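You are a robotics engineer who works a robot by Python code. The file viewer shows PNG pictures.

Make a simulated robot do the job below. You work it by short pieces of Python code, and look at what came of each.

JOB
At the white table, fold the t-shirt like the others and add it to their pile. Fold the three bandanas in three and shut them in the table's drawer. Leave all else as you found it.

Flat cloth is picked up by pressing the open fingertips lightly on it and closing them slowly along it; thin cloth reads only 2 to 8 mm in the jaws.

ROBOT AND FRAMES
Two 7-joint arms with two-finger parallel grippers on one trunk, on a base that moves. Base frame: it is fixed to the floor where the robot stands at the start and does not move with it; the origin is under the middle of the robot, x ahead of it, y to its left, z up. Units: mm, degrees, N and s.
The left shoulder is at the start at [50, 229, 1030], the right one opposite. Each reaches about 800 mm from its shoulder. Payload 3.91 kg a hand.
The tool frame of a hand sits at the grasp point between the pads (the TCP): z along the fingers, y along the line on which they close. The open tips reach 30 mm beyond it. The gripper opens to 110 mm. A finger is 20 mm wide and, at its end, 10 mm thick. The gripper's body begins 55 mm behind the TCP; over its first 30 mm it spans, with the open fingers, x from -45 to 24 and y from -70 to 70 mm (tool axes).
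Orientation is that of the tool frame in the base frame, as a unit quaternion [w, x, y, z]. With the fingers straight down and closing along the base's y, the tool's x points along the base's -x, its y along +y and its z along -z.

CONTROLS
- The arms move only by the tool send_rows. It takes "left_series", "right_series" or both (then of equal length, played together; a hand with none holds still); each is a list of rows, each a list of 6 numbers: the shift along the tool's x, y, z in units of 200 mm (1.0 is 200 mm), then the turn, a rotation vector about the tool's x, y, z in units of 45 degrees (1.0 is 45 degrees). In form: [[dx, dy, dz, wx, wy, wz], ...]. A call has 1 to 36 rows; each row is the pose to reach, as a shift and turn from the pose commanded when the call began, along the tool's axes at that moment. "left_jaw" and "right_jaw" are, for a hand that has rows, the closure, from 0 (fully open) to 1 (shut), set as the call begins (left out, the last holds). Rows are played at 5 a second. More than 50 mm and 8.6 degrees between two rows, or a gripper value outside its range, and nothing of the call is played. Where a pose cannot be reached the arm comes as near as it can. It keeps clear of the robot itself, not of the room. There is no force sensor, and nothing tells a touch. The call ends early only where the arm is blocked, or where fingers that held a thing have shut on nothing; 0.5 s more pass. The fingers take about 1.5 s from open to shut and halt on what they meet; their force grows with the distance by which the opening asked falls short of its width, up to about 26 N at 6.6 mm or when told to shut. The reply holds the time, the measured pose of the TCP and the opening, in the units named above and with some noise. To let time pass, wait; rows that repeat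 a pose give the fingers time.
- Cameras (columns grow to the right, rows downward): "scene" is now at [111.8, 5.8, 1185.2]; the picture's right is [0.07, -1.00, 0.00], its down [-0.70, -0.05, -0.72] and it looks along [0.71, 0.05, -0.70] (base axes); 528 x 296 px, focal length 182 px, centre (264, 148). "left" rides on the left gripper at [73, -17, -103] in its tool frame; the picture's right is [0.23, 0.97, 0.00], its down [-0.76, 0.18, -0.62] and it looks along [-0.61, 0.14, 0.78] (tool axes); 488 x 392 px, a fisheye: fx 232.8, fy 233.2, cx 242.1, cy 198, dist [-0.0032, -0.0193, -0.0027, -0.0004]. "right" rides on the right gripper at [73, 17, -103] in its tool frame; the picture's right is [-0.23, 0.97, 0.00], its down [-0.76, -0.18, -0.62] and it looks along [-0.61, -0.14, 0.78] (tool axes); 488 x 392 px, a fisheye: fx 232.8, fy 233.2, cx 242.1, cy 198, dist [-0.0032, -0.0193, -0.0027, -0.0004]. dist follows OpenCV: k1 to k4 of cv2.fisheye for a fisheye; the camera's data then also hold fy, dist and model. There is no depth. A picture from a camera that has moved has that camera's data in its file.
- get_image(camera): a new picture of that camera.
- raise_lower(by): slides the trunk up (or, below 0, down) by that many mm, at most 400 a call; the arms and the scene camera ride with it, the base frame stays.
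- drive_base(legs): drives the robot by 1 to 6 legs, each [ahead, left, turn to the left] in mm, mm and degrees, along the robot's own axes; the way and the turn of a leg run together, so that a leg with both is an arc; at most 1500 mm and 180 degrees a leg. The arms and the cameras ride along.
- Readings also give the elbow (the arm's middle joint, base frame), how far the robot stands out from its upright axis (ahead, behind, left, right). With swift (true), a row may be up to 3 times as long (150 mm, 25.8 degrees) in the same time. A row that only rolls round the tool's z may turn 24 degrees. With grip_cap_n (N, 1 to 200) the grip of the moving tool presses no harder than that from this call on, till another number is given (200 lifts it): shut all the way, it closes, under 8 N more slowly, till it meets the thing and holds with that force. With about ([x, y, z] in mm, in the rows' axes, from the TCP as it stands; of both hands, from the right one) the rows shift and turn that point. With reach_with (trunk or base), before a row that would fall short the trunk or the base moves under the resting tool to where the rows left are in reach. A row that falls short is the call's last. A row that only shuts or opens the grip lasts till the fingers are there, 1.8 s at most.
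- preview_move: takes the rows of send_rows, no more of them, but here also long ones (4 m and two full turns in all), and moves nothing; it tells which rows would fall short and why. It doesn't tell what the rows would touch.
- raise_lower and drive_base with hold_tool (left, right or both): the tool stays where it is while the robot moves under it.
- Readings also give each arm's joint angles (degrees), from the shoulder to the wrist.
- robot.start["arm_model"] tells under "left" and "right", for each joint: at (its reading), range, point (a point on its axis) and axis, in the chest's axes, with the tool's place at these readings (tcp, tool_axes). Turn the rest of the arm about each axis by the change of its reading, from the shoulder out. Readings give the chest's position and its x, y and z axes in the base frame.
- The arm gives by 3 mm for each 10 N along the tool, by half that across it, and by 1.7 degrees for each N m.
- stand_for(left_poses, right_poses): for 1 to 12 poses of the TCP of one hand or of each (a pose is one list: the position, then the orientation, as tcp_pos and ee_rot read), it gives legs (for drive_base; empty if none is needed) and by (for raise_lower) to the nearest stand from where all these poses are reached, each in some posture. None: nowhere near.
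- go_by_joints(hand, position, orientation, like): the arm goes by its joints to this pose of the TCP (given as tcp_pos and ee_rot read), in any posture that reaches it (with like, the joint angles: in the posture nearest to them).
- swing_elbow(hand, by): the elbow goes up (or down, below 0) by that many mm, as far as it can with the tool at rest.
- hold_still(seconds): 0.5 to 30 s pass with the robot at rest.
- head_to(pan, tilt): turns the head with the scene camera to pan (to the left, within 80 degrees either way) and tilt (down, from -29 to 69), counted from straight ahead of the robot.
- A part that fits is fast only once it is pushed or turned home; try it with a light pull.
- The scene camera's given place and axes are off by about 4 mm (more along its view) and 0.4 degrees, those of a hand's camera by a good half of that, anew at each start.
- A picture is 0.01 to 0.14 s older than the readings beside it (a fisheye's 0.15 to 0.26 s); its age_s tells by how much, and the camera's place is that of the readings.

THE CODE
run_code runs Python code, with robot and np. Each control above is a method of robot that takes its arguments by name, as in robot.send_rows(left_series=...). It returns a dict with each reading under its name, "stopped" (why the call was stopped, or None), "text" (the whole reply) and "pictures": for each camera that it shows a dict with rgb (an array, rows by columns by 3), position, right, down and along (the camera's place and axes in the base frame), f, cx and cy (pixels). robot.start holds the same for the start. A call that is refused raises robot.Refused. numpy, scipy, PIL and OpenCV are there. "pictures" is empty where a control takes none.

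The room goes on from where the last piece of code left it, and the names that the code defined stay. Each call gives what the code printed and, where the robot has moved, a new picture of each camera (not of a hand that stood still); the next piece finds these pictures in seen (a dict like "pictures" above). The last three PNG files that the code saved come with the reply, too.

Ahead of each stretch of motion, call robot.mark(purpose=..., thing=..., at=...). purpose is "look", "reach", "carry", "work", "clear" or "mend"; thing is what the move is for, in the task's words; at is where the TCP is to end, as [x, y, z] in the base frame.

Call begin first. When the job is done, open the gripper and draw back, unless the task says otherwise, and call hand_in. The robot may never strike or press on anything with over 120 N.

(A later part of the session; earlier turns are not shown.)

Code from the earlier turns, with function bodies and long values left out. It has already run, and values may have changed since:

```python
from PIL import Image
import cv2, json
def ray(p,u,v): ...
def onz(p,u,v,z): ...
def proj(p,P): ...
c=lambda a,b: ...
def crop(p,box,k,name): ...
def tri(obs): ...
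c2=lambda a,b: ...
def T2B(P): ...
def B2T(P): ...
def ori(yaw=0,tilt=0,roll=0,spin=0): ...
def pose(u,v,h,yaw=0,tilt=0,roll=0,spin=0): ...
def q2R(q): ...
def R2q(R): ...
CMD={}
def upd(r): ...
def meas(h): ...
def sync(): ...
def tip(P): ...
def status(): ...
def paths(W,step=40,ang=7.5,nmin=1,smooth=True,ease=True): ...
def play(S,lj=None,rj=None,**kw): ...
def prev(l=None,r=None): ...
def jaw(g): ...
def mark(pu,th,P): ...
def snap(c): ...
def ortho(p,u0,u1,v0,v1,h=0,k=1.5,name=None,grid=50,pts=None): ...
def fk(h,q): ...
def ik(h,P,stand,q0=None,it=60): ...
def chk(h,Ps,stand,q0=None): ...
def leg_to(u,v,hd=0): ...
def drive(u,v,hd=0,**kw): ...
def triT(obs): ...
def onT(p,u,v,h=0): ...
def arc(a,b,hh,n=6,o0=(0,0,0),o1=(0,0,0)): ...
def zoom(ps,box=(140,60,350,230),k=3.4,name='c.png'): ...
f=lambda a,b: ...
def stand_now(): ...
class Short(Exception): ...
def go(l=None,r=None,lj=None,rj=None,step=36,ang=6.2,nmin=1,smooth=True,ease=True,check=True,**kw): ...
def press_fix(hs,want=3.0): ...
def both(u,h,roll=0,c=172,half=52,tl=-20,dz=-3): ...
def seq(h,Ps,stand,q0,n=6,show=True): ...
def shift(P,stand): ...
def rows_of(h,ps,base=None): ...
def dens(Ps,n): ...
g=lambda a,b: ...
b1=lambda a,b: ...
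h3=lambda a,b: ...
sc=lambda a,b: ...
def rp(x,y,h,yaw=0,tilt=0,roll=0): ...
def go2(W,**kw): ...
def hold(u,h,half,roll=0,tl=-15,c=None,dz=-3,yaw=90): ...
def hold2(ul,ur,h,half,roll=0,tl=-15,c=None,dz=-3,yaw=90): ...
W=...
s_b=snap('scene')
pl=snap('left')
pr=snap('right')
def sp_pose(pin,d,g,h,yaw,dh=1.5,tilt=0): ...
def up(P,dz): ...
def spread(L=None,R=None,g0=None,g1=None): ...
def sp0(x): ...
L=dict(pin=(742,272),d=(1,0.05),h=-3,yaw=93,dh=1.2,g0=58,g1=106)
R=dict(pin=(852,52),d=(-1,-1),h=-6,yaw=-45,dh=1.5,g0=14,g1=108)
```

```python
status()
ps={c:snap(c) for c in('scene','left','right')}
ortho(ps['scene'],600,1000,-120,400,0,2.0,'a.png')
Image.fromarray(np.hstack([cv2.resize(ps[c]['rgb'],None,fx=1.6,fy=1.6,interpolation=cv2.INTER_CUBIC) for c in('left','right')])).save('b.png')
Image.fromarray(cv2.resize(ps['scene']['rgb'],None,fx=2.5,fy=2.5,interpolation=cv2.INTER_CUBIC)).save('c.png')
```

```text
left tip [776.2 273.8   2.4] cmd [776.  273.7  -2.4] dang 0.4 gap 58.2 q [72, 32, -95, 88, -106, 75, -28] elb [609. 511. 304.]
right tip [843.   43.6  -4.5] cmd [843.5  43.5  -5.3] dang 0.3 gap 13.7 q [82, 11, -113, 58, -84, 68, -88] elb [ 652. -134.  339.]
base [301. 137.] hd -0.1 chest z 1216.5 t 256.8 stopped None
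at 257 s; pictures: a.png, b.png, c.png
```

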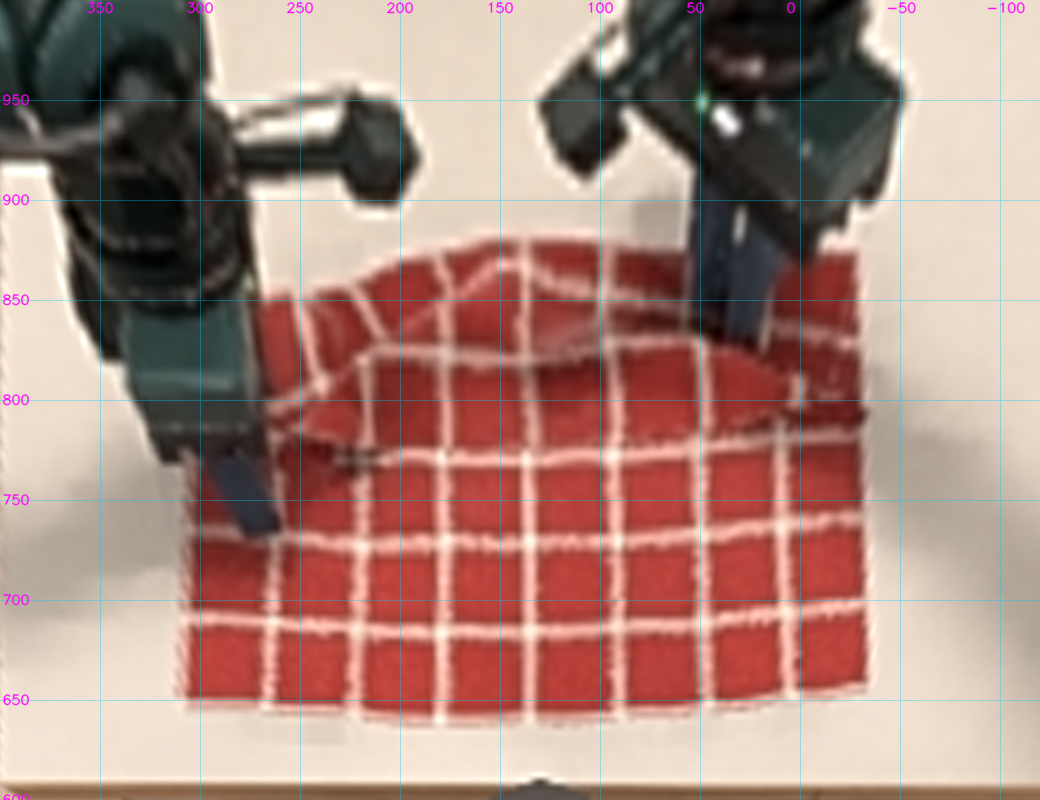

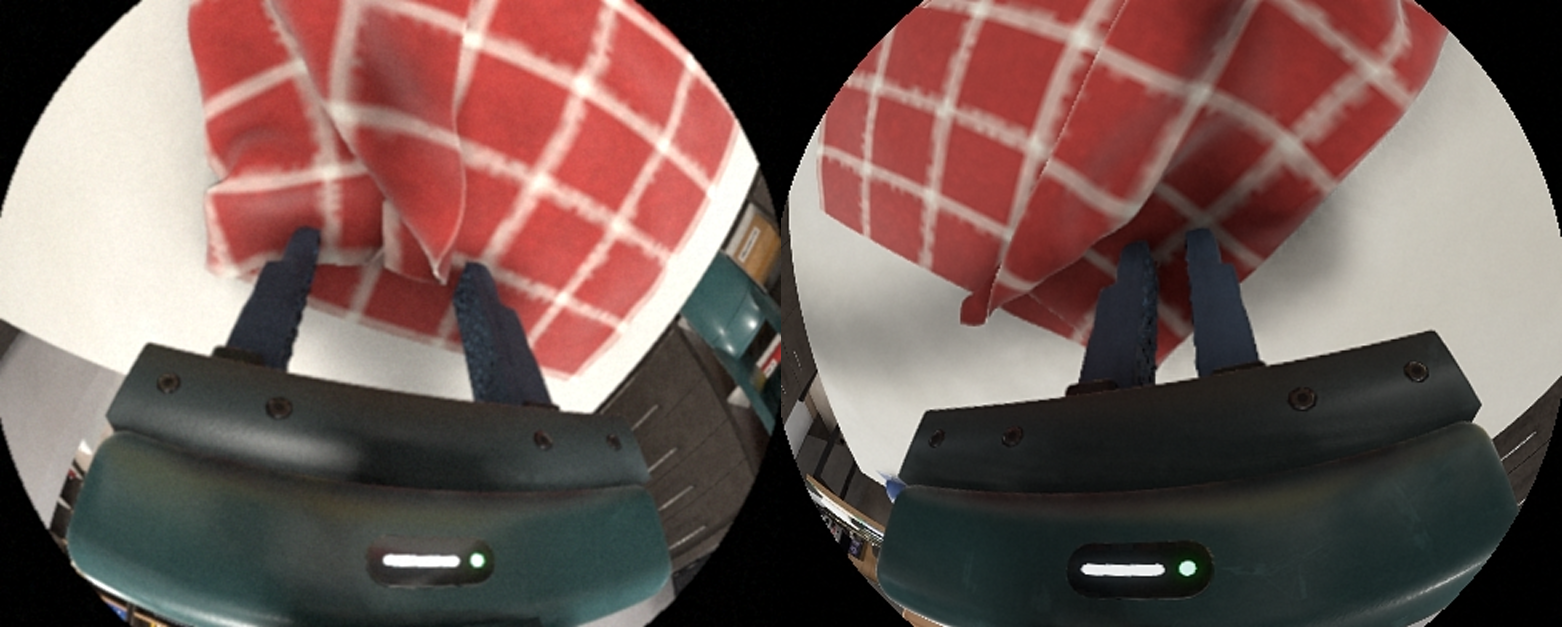

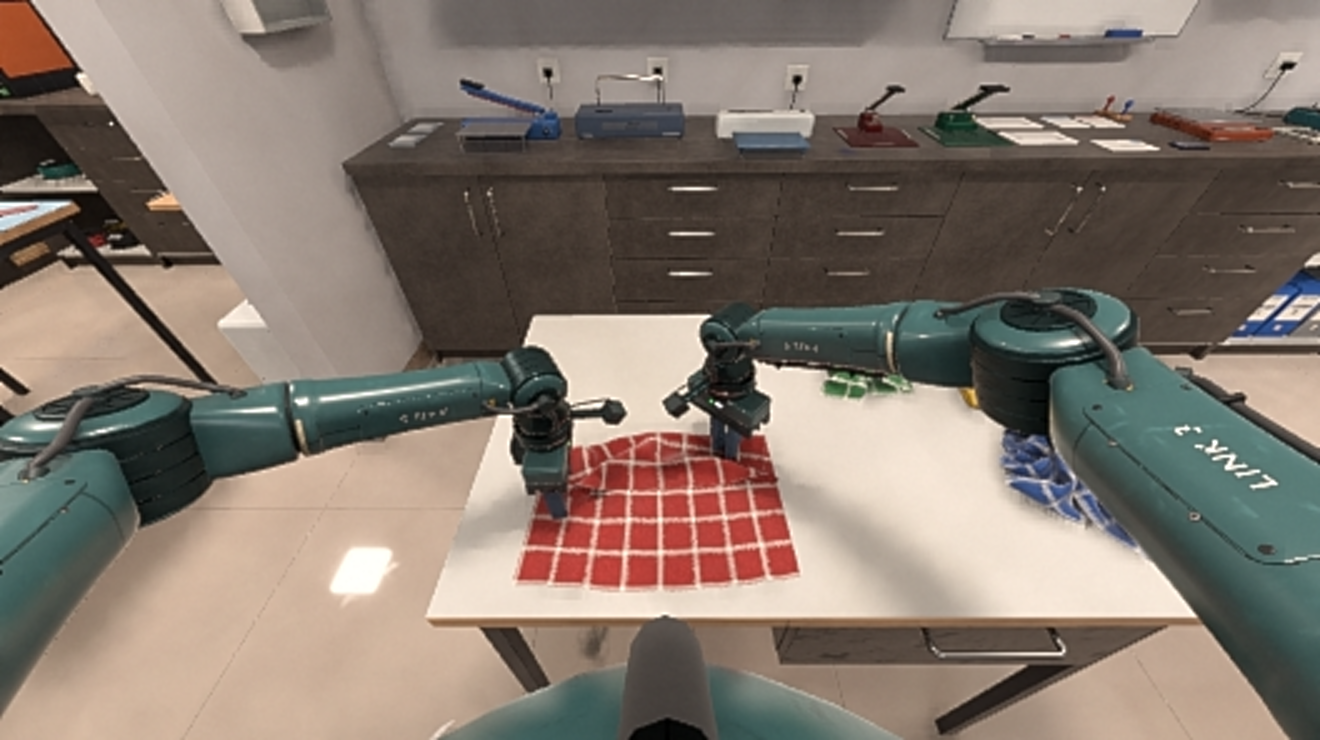

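```python
L=dict(pin=(742,272),d=(1,0.05),h=-1.5,yaw=93,dh=1.2,g0=58,g1=106)
R=dict(pin=(852,52),d=(-1,-1),h=-7.5,yaw=-45,dh=1.5,g0=14,g1=108)
mark('work','red bandana: smooth the first fold',sp_pose(L['pin'],L['d'],L['g1'],L['h'],L['yaw'],L['dh']))
r=spread(L,R)
status()
ps={c:snap(c) for c in('scene','left','right')}
ortho(ps['scene'],600,1000,-120,400,0,2.0,'a.png')
Image.fromarray(np.hstack([cv2.resize(ps[c]['rgb'],None,fx=1.6,fy=1.6,interpolation=cv2.INTER_CUBIC) for c in('left','right')])).save('b.png')
```

```text
left tip [799.2 273.8   2.6] cmd [799.9 274.9  -0.9] dang 0.5 gap 106.0 q [72, 29, -94, 82, -104, 75, -33] elb [616. 498. 303.]
right tip [810.9  11.8  -4.4] cmd [810.3  10.3  -6.8] dang 0.8 gap 108.2 q [85, 22, -116, 76, -88, 62, -80] elb [ 642. -191.  357.]
base [301. 137.] hd -0.1 chest z 1215.7 t 258.6 stopped None
at 259 s; pictures: scene, right, left, a.png, b.png
```

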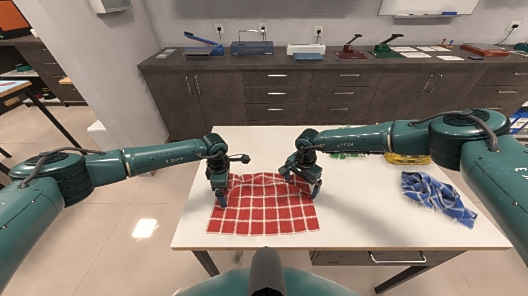

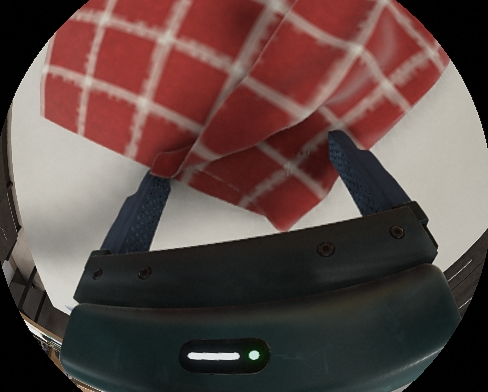

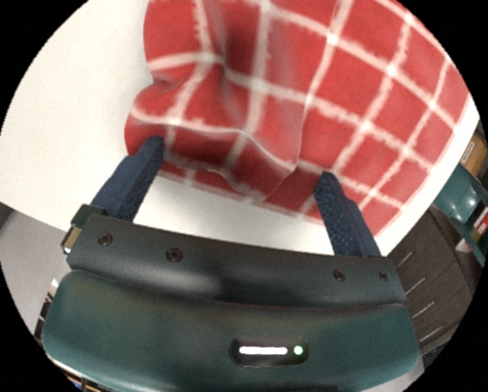

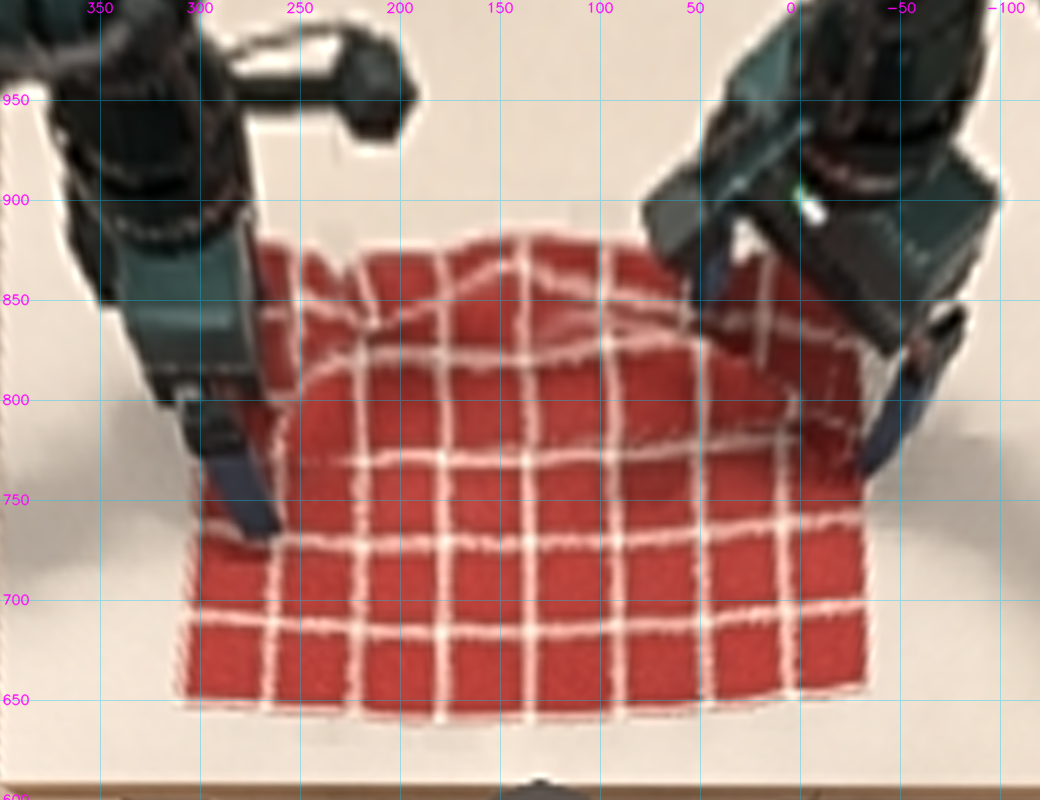

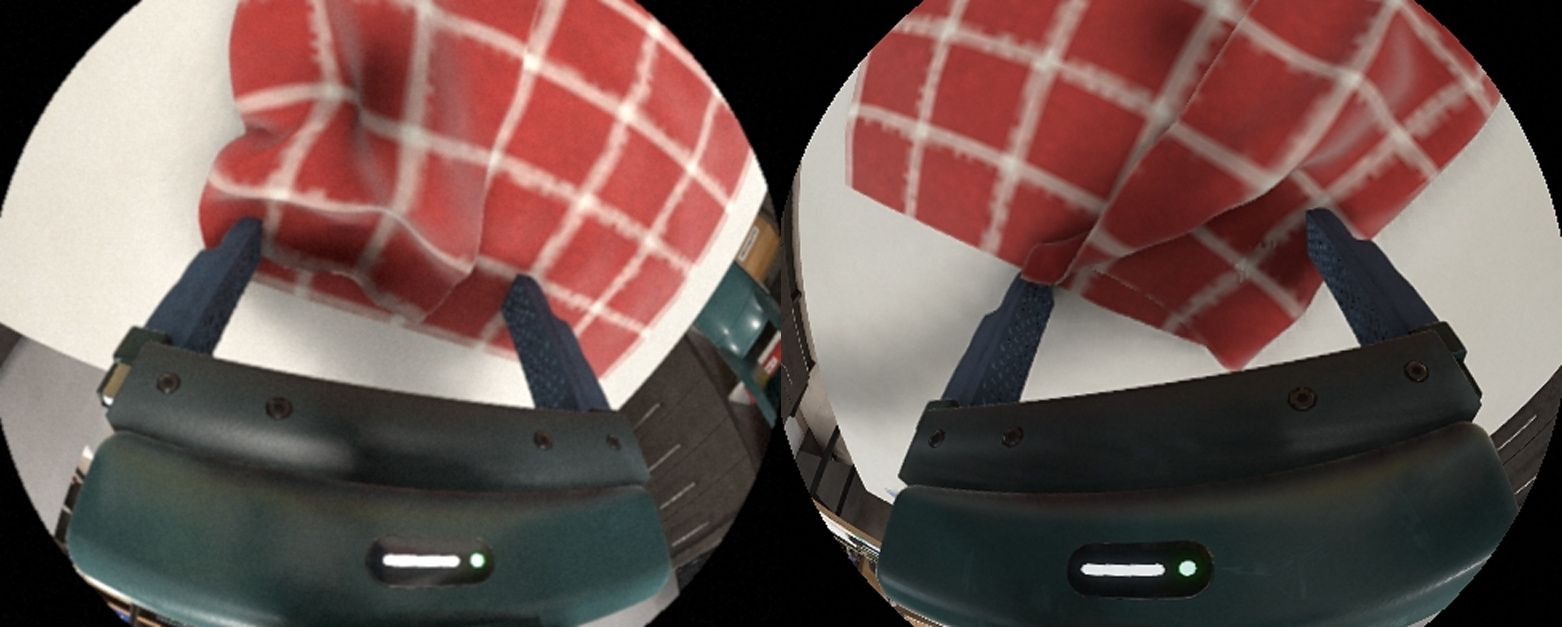

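```python
def look(u0=600,u1=1000,v0=-120,v1=400,k=2.0,cams=('left','right')):
    global ps
    ps={c:snap(c) for c in('scene',)+tuple(cams)}
    ortho(ps['scene'],u0,u1,v0,v1,0,k,'a.png')
    if cams: Image.fromarray(np.hstack([cv2.resize(ps[c]['rgb'],None,fx=1.6,fy=1.6,interpolation=cv2.INTER_CUBIC) for c in cams])).save('b.png')
PL=pose(668,288,55,90,0,0);PR=pose(672,-10,52,-90,0,0)
mark('reach','red bandana: near corners',PL)
l0=up(CMD['left'],22);r0=up(CMD['right'],22)
r=go(l=[l0],r=[r0],nmin=1)
r=go(l=[pose(730,282,55,92,0,0),PL],r=[pose(740,0,55,-68,0,0),PR],lj=jaw(30),rj=jaw(30))
status();look()
```

```text
left tip [667.9 288.6  54.6] cmd [668. 288.  55.] dang 0.4 gap 30.4 q [74, 45, -95, 118, -108, 82, -14] elb [574. 570. 325.]
right tip [671.6 -10.5  51.2] cmd [672. -10.  52.] dang 0.2 gap 29.8 q [96, 38, -121, 117, -99, 64, -10] elb [ 604. -270.  408.]
base [301. 137.] hd -0.1 chest z 1216.6 t 261.5 stopped None
at 261 s; pictures: scene, right, left, a.png, b.png
```

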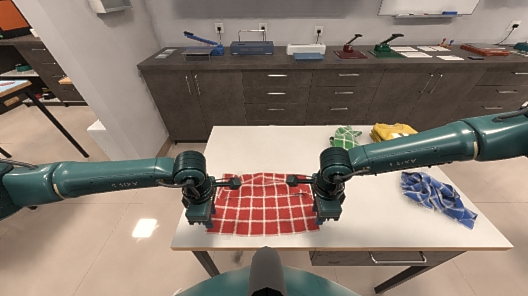

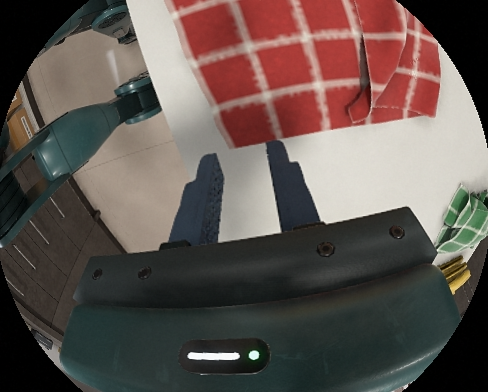

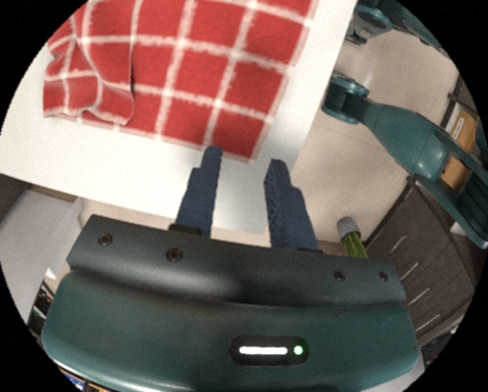

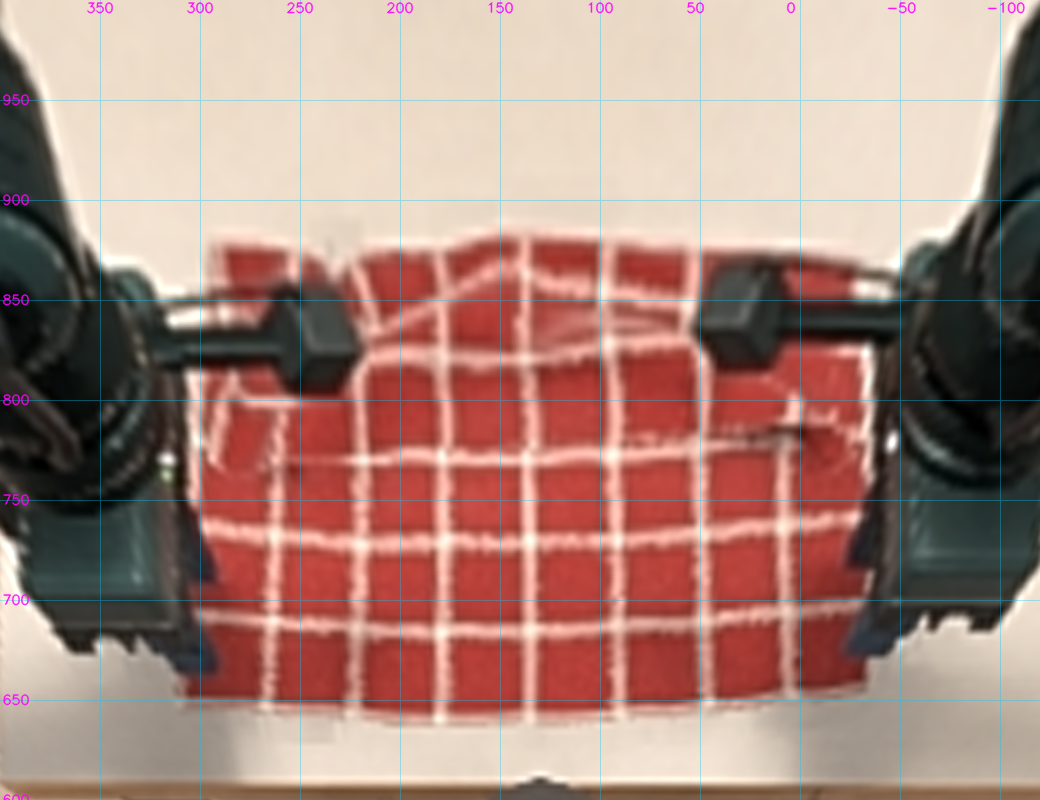

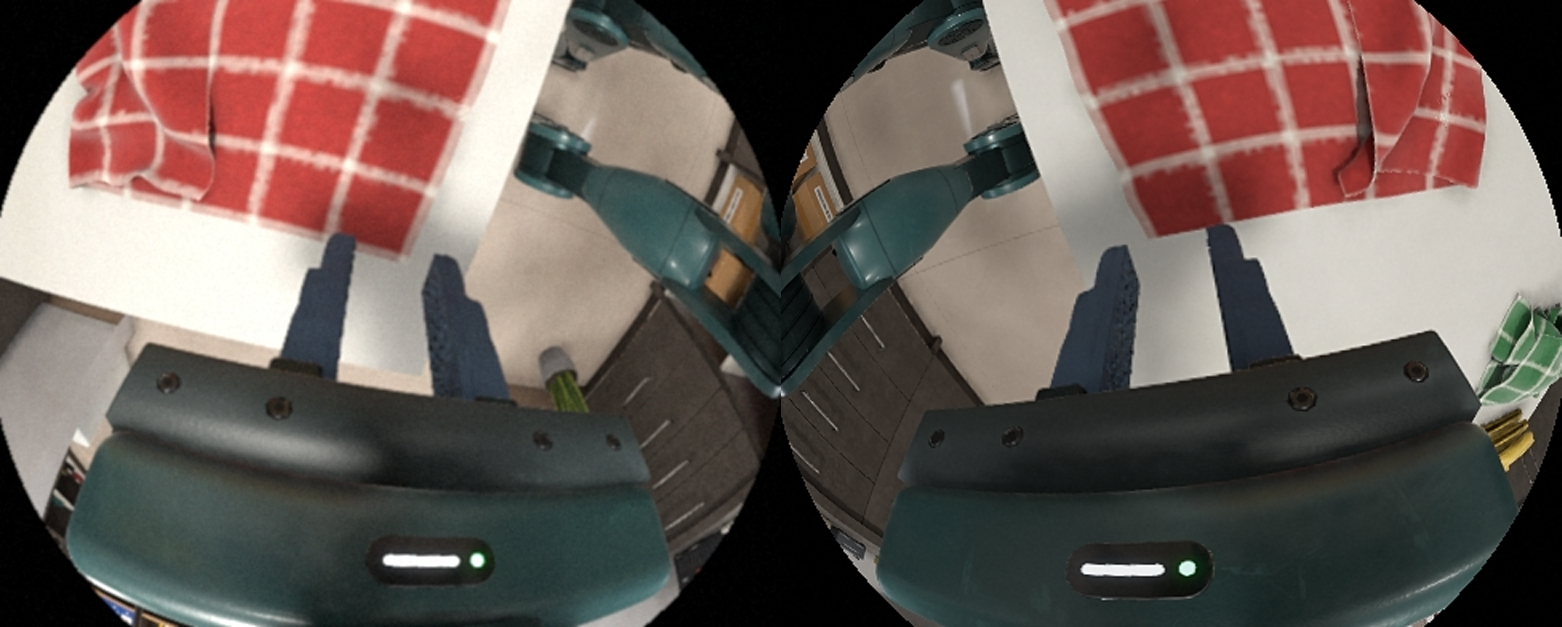

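```python
a=ortho(ps['left'],600,900,150,350,0,3.0,None,grid=25)
b=ortho(ps['right'],600,900,-80,120,-5,3.0,None,grid=25)
Image.fromarray(np.hstack([a,b])).save('a.png')
print(onT(ps['left'],403/1.6,259/1.6,1),onT(ps['right'],(1151-781)/1.6,238/1.6,-4.5))
```

```text
[652.4 317.5   1. ] [657.8 -27.3  -4.5]
at 261 s; pictures: a.png
```

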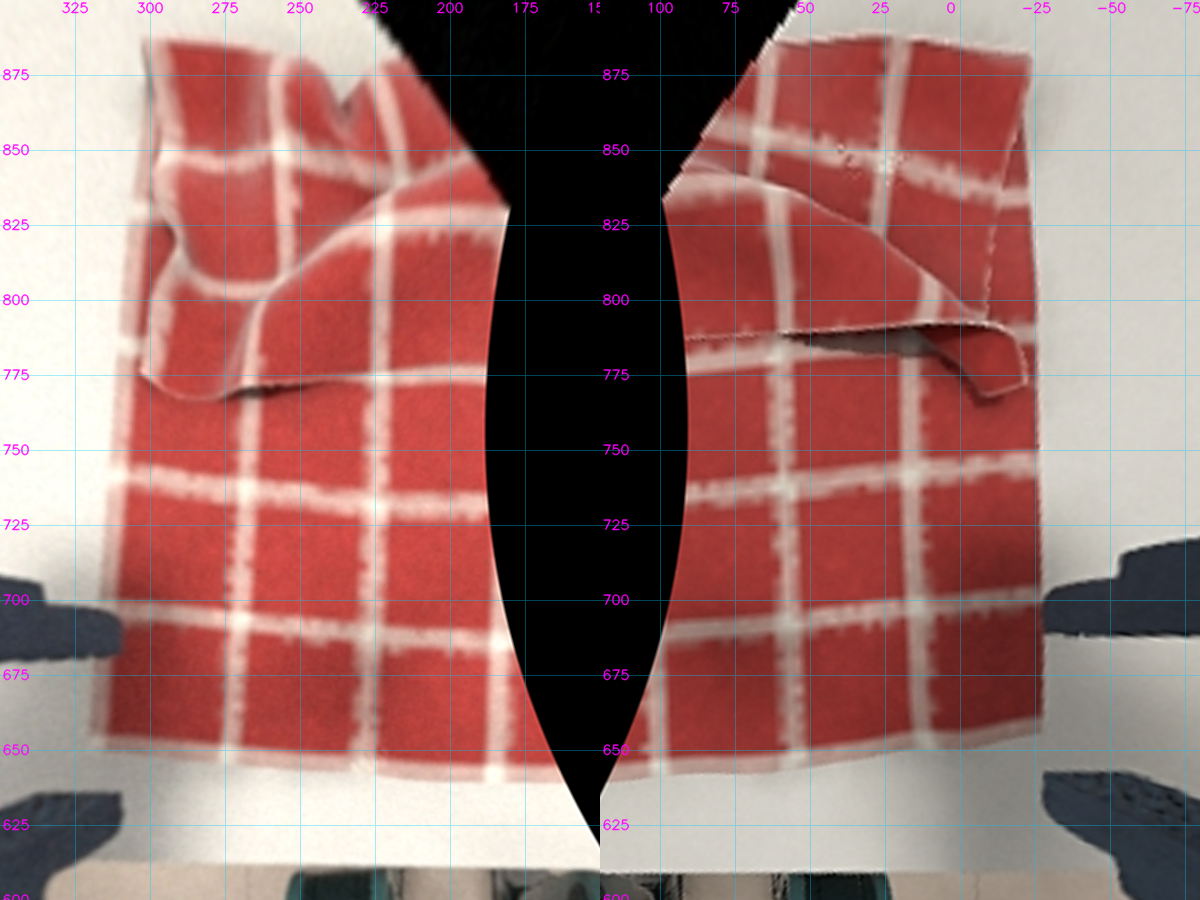

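```python
PL=pose(668,293,-1.5,86,0,0);PR=pose(672,-3,-7.5,-84,0,0)
mark('reach','red bandana: near corners',PL)
r=go(l=[up(PL,14),PL],r=[up(PR,14),PR],step=[30,9])
status()
pf=press_fix(['left','right'],3.0)
print({h:tip(pf[h]).round(1) for h in pf})
look()
```

```text
left tip [668.7 292.8   0.7] cmd [668.  293.   -1.5] dang 0.1 gap 30.4 q [69, 44, -99, 113, -114, 75, -20] elb [572. 564. 306.]
right tip [671.3  -3.3  -3.8] cmd [672.   -3.   -7.5] dang 0.3 gap 29.8 q [88, 34, -123, 111, -105, 59, -15] elb [ 616. -252.  374.]
base [301. 137.] hd -0.1 chest z 1216.0 t 262.6 stopped None
{'left': array([668. , 293. ,  -1.5]), 'right': array([672. ,  -3. ,  -7.5])}
at 263 s; pictures: scene, right, left, a.png, b.png
```

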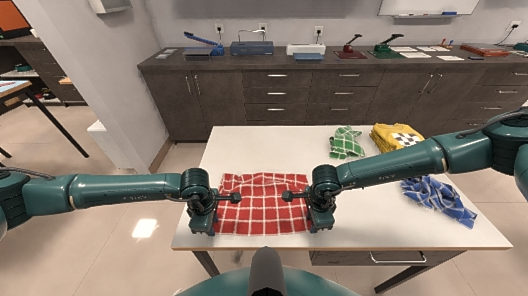

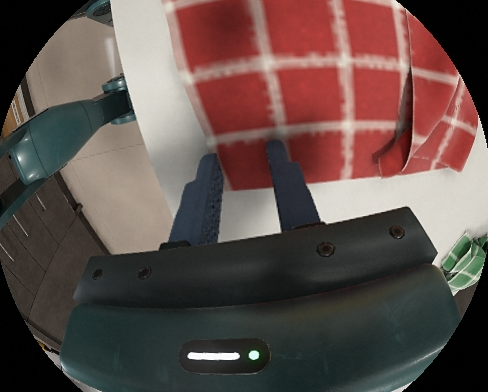

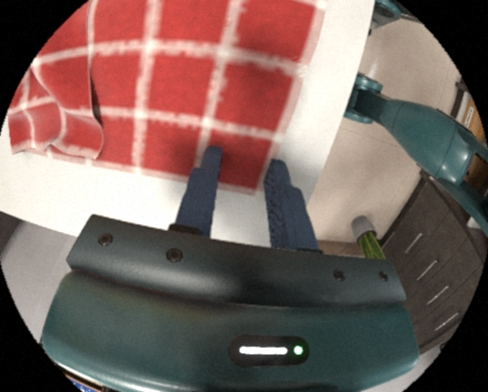

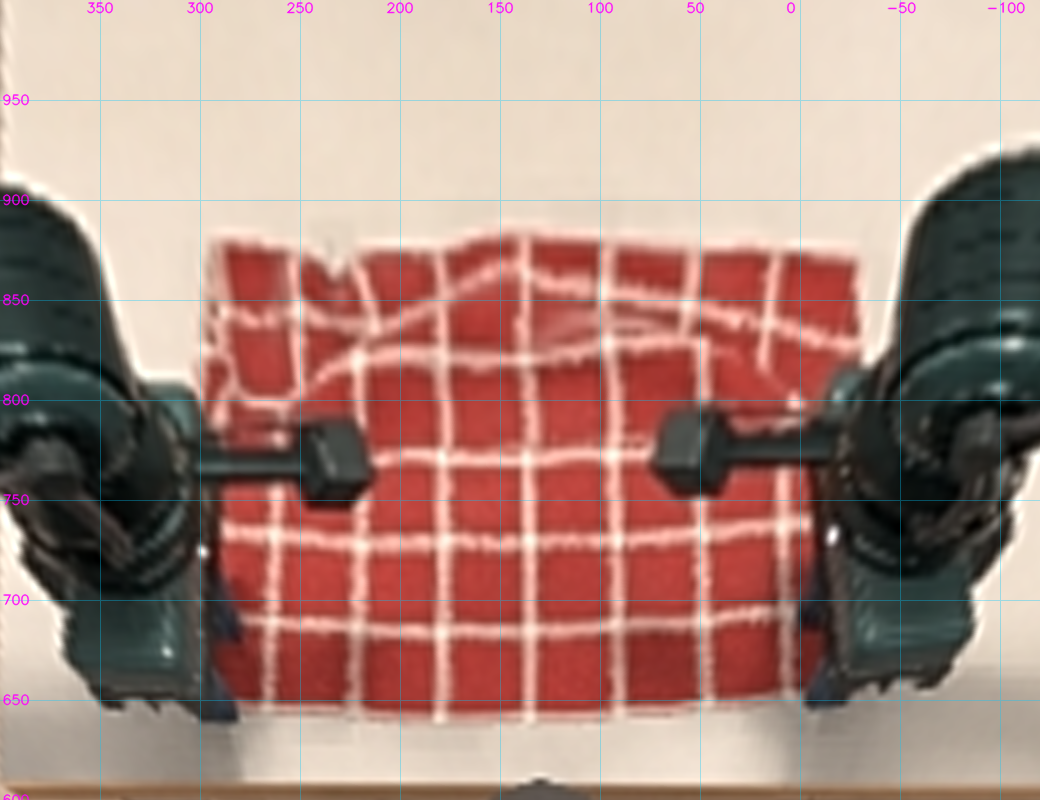

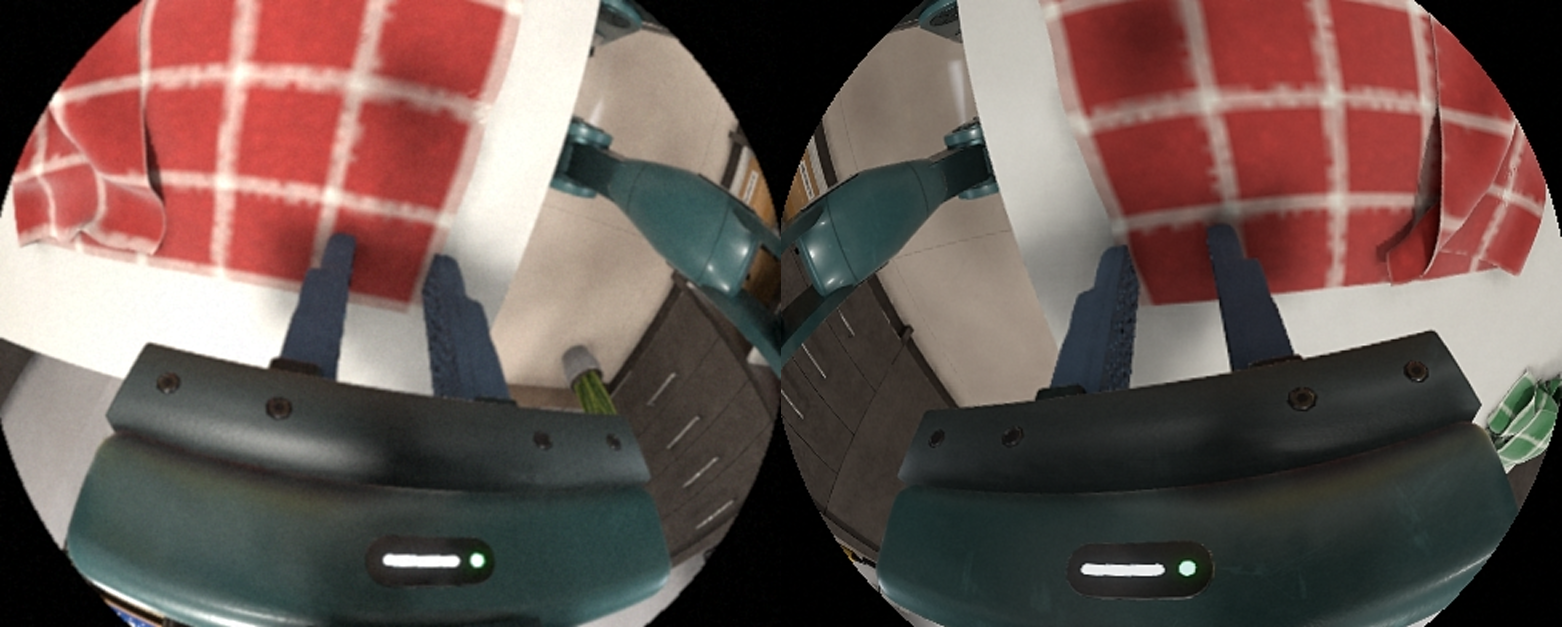

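```python
PL=pose(679,292.3,-2,86,0,0);PR=pose(683,-2,-7,-84,0,0)
mark('reach','red bandana: pinch near edge',PL)
r=go(l=[PL],r=[PR],lj=1,rj=1,grip_cap_n=9,nmin=3)
status();look()
```

```text
left tip [679.  291.6   0.8] cmd [679.  292.3  -2. ] dang 0.3 gap 18.0 q [70, 43, -99, 111, -113, 75, -22] elb [576. 561. 306.]
right tip [682.2  -1.3  -4. ] cmd [683.  -2.  -7.] dang 0.3 gap 18.0 q [89, 33, -124, 108, -103, 58, -16] elb [ 619. -248.  377.]
base [301. 137.] hd -0.1 chest z 1216.9 t 263.8 stopped None
at 265 s; pictures: scene, right, left, a.png, b.png
```

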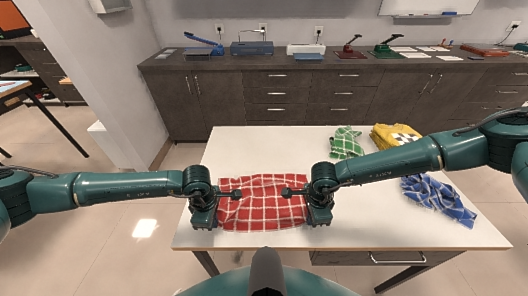

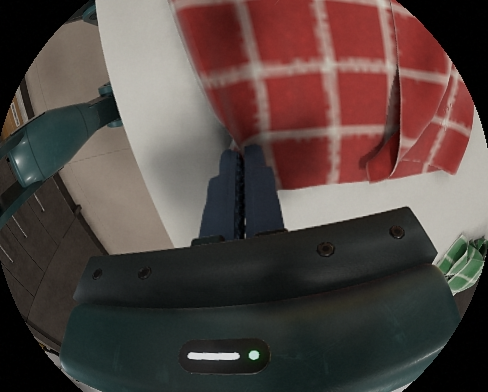

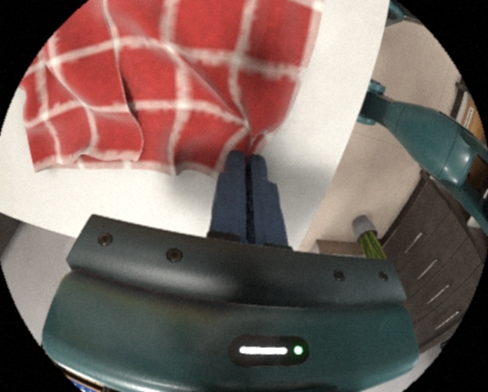

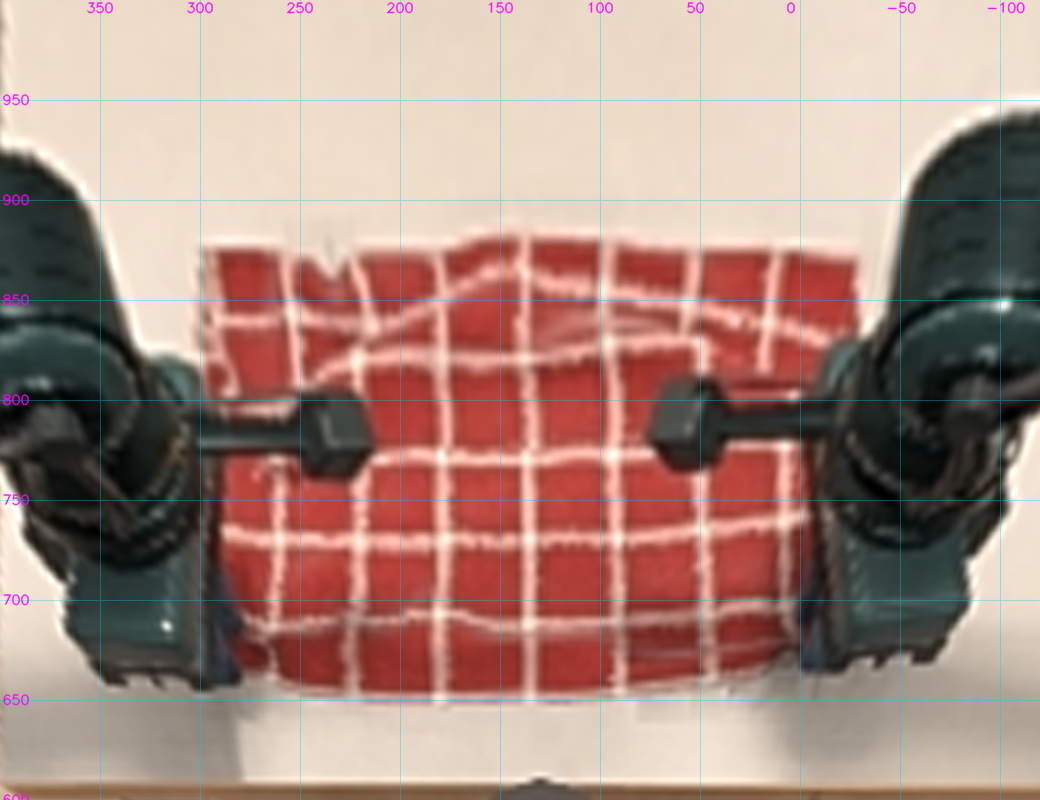

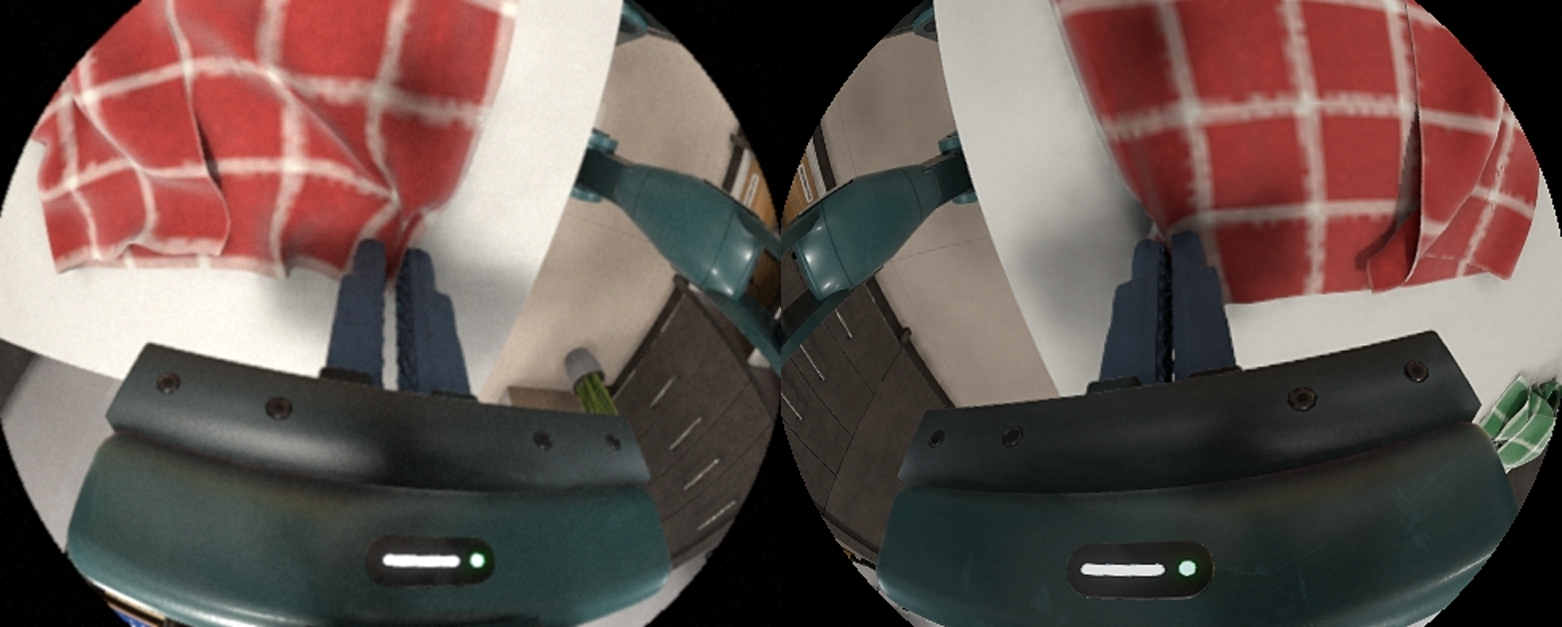

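```python
r=robot.get_image(camera='scene');print([k for k in r.keys()]);upd(r);status()
zoom([snap('left'),snap('right')],(170,100,320,200),5,'c.png')
def foldarc(u0,u1,vl,vr,hh,h1,roll1,tl1=0,n=7,yl=(86,90),yr=(-84,-90),dzr=-5,h0=0):
    l=arc((u0[0],vl[0],h0),(u1[0],vl[1],h1),hh,n,(yl[0],0,0),(yl[1],tl1,roll1))
    r=arc((u0[1],vr[0],h0+dzr),(u1[1],vr[1],h1+dzr),hh,n,(yr[0],0,0),(yr[1],tl1,-roll1))
    return l,r
for ro in(15,25,35):
    l,r=foldarc((679,683),(842,842),(292,290),(-2,-4),55,12,ro,-10)
    print(ro);prev(l,r)
```

```text
['stopped', 'text', 'taken', 'pictures']
left tip [679.  291.6   0.8] cmd [679.  292.3  -2. ] dang 0.3 gap 18.0 q [70, 43, -99, 111, -113, 75, -22] elb [576. 561. 306.]
right tip [682.2  -1.3  -4. ] cmd [683.  -2.  -7.] dang 0.3 gap 18.0 q [89, 33, -124, 108, -103, 58, -16] elb [ 619. -248.  377.]
base [301. 137.] hd -0.1 chest z 1216.9 t 263.8 stopped None
15
every row is in reach
25
right hand would fall short: row 7 (row 7: the arm is stretched; short by 6.0 mm and 1.0 degrees; the last pose is in reach with the trunk moved by -50.0 mm; with reach_with the robot looks for a place from which the rows are in reach)
35
left hand would fall short: row 6, 7 (row 6: the arm is stretched; short by 6.0 mm and 1.0 degrees; no clear posture reaches the last pose from here; it does with the base 100.0 mm ahead and 0.0 to the left; it does with the tool turned by [8.0, -28.0, 5.0] degrees about the base axes; with reach_with the robot looks for a place from which the rows are in reach)
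right hand would fall short: row 6, 7 (row 6: the arm is stretched; short by 8.0 mm and 1.0 degrees; no clear posture reaches the last pose from here; it does with the base 100.0 mm ahead and 0.0 to the left; it does with the tool turned by [8.0, -28.0, -5.0] degrees about the base axes; with reach_with the robot looks for a place from which the rows are in reach)
at 265 s; pictures: scene, c.png
```

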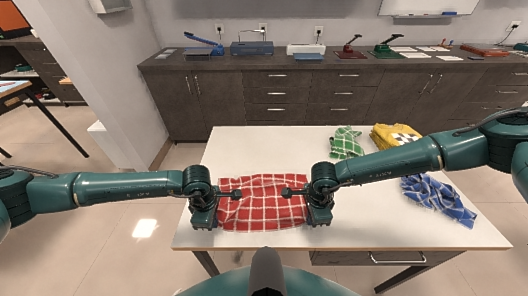

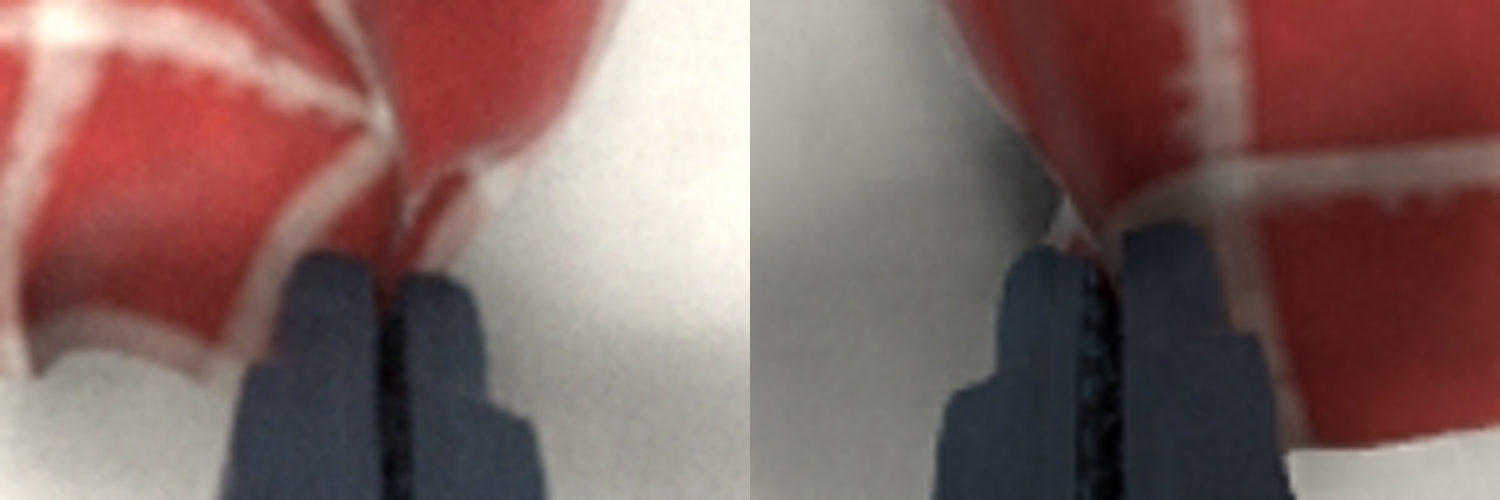

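```python
l,r_=foldarc((679,683),(836,834),(292,290.5),(-2,-4.5),52,17,21,-8)
mark('work','red bandana: second fold',l[-1])
r=go(l=l,r=r_,lj=1,rj=1,grip_cap_n=20,step=20)
status();look()
```

```text
left tip [836.1 289.6  17.3] cmd [836.  290.5  17. ] dang 0.1 gap 1.7 q [73, 14, -89, 36, -82, 91, -70] elb [643. 417. 302.]
right tip [833.2  -4.4  11.3] cmd [834.   -4.5  12. ] dang 0.1 gap 1.8 q [78, 10, -108, 35, -65, 85, -71] elb [ 649. -132.  321.]
base [301. 137.] hd -0.1 chest z 1217.1 t 267.7 stopped None
at 268 s; pictures: scene, right, left, a.png, b.png
```

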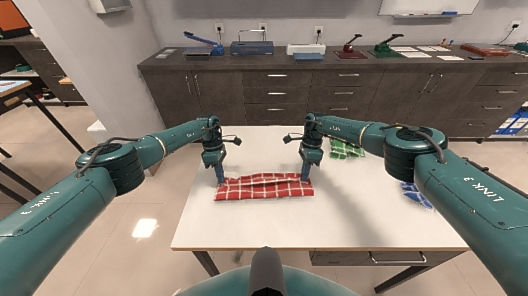

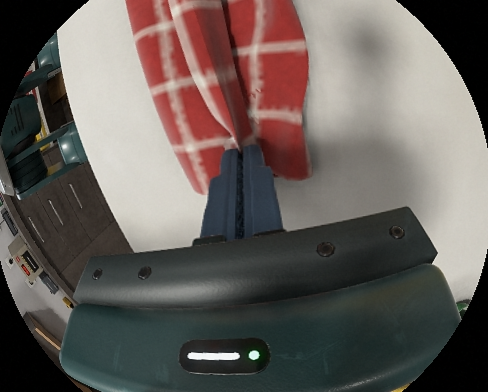

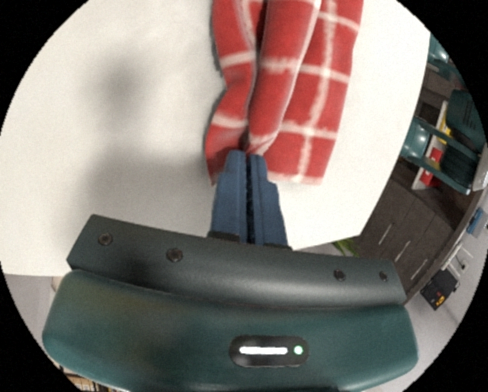

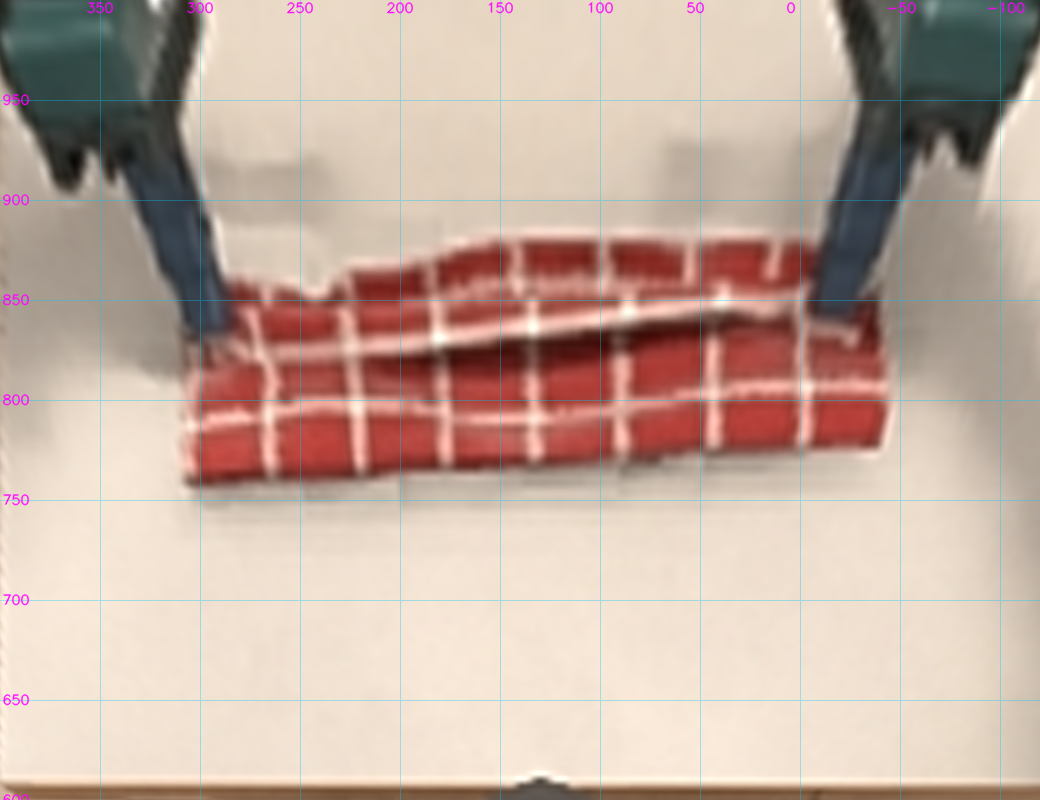

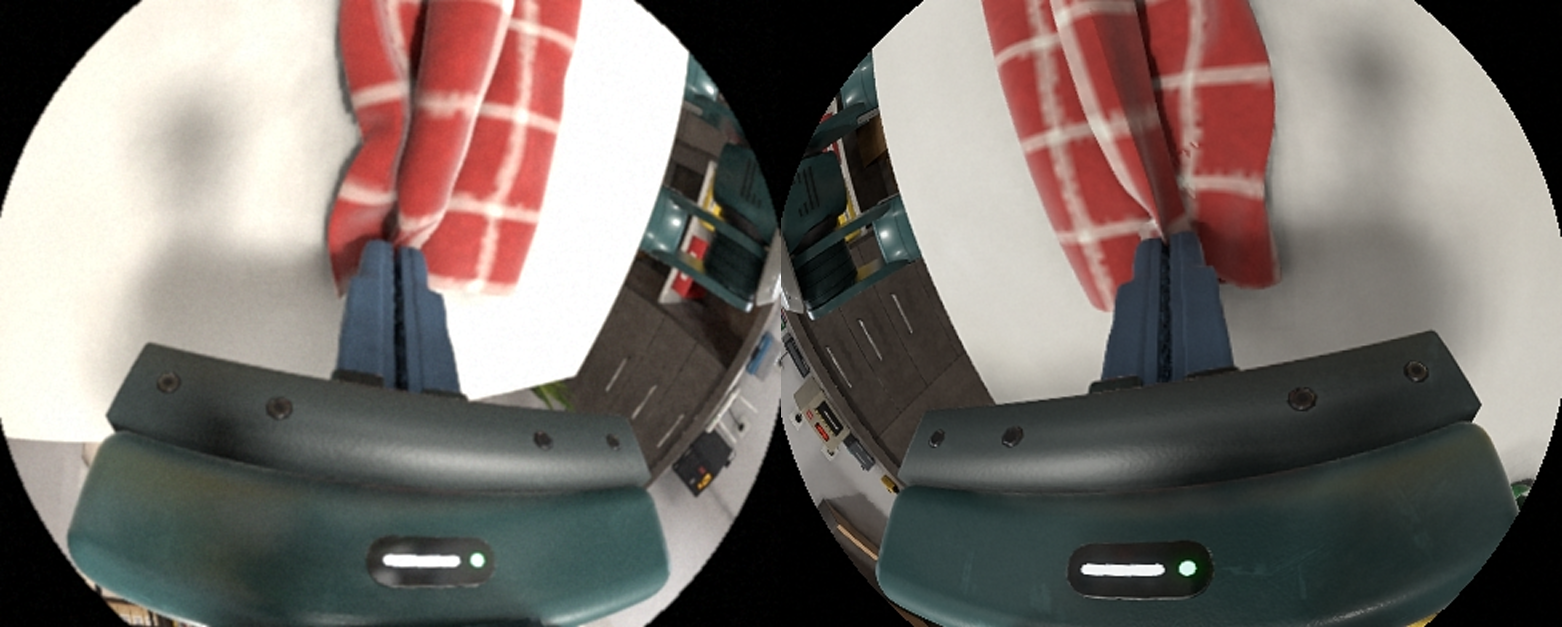

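```python
crop(ps['scene'],(200,155,330,215),10,'a.png')
a=ortho(ps['left'],720,920,170,350,10,3.5,None,grid=25)
b=ortho(ps['right'],720,920,-60,120,5,3.5,None,grid=25)
Image.fromarray(np.hstack([a,b])).save('b.png')
```

```text
at 268 s; pictures: a.png, b.png
```

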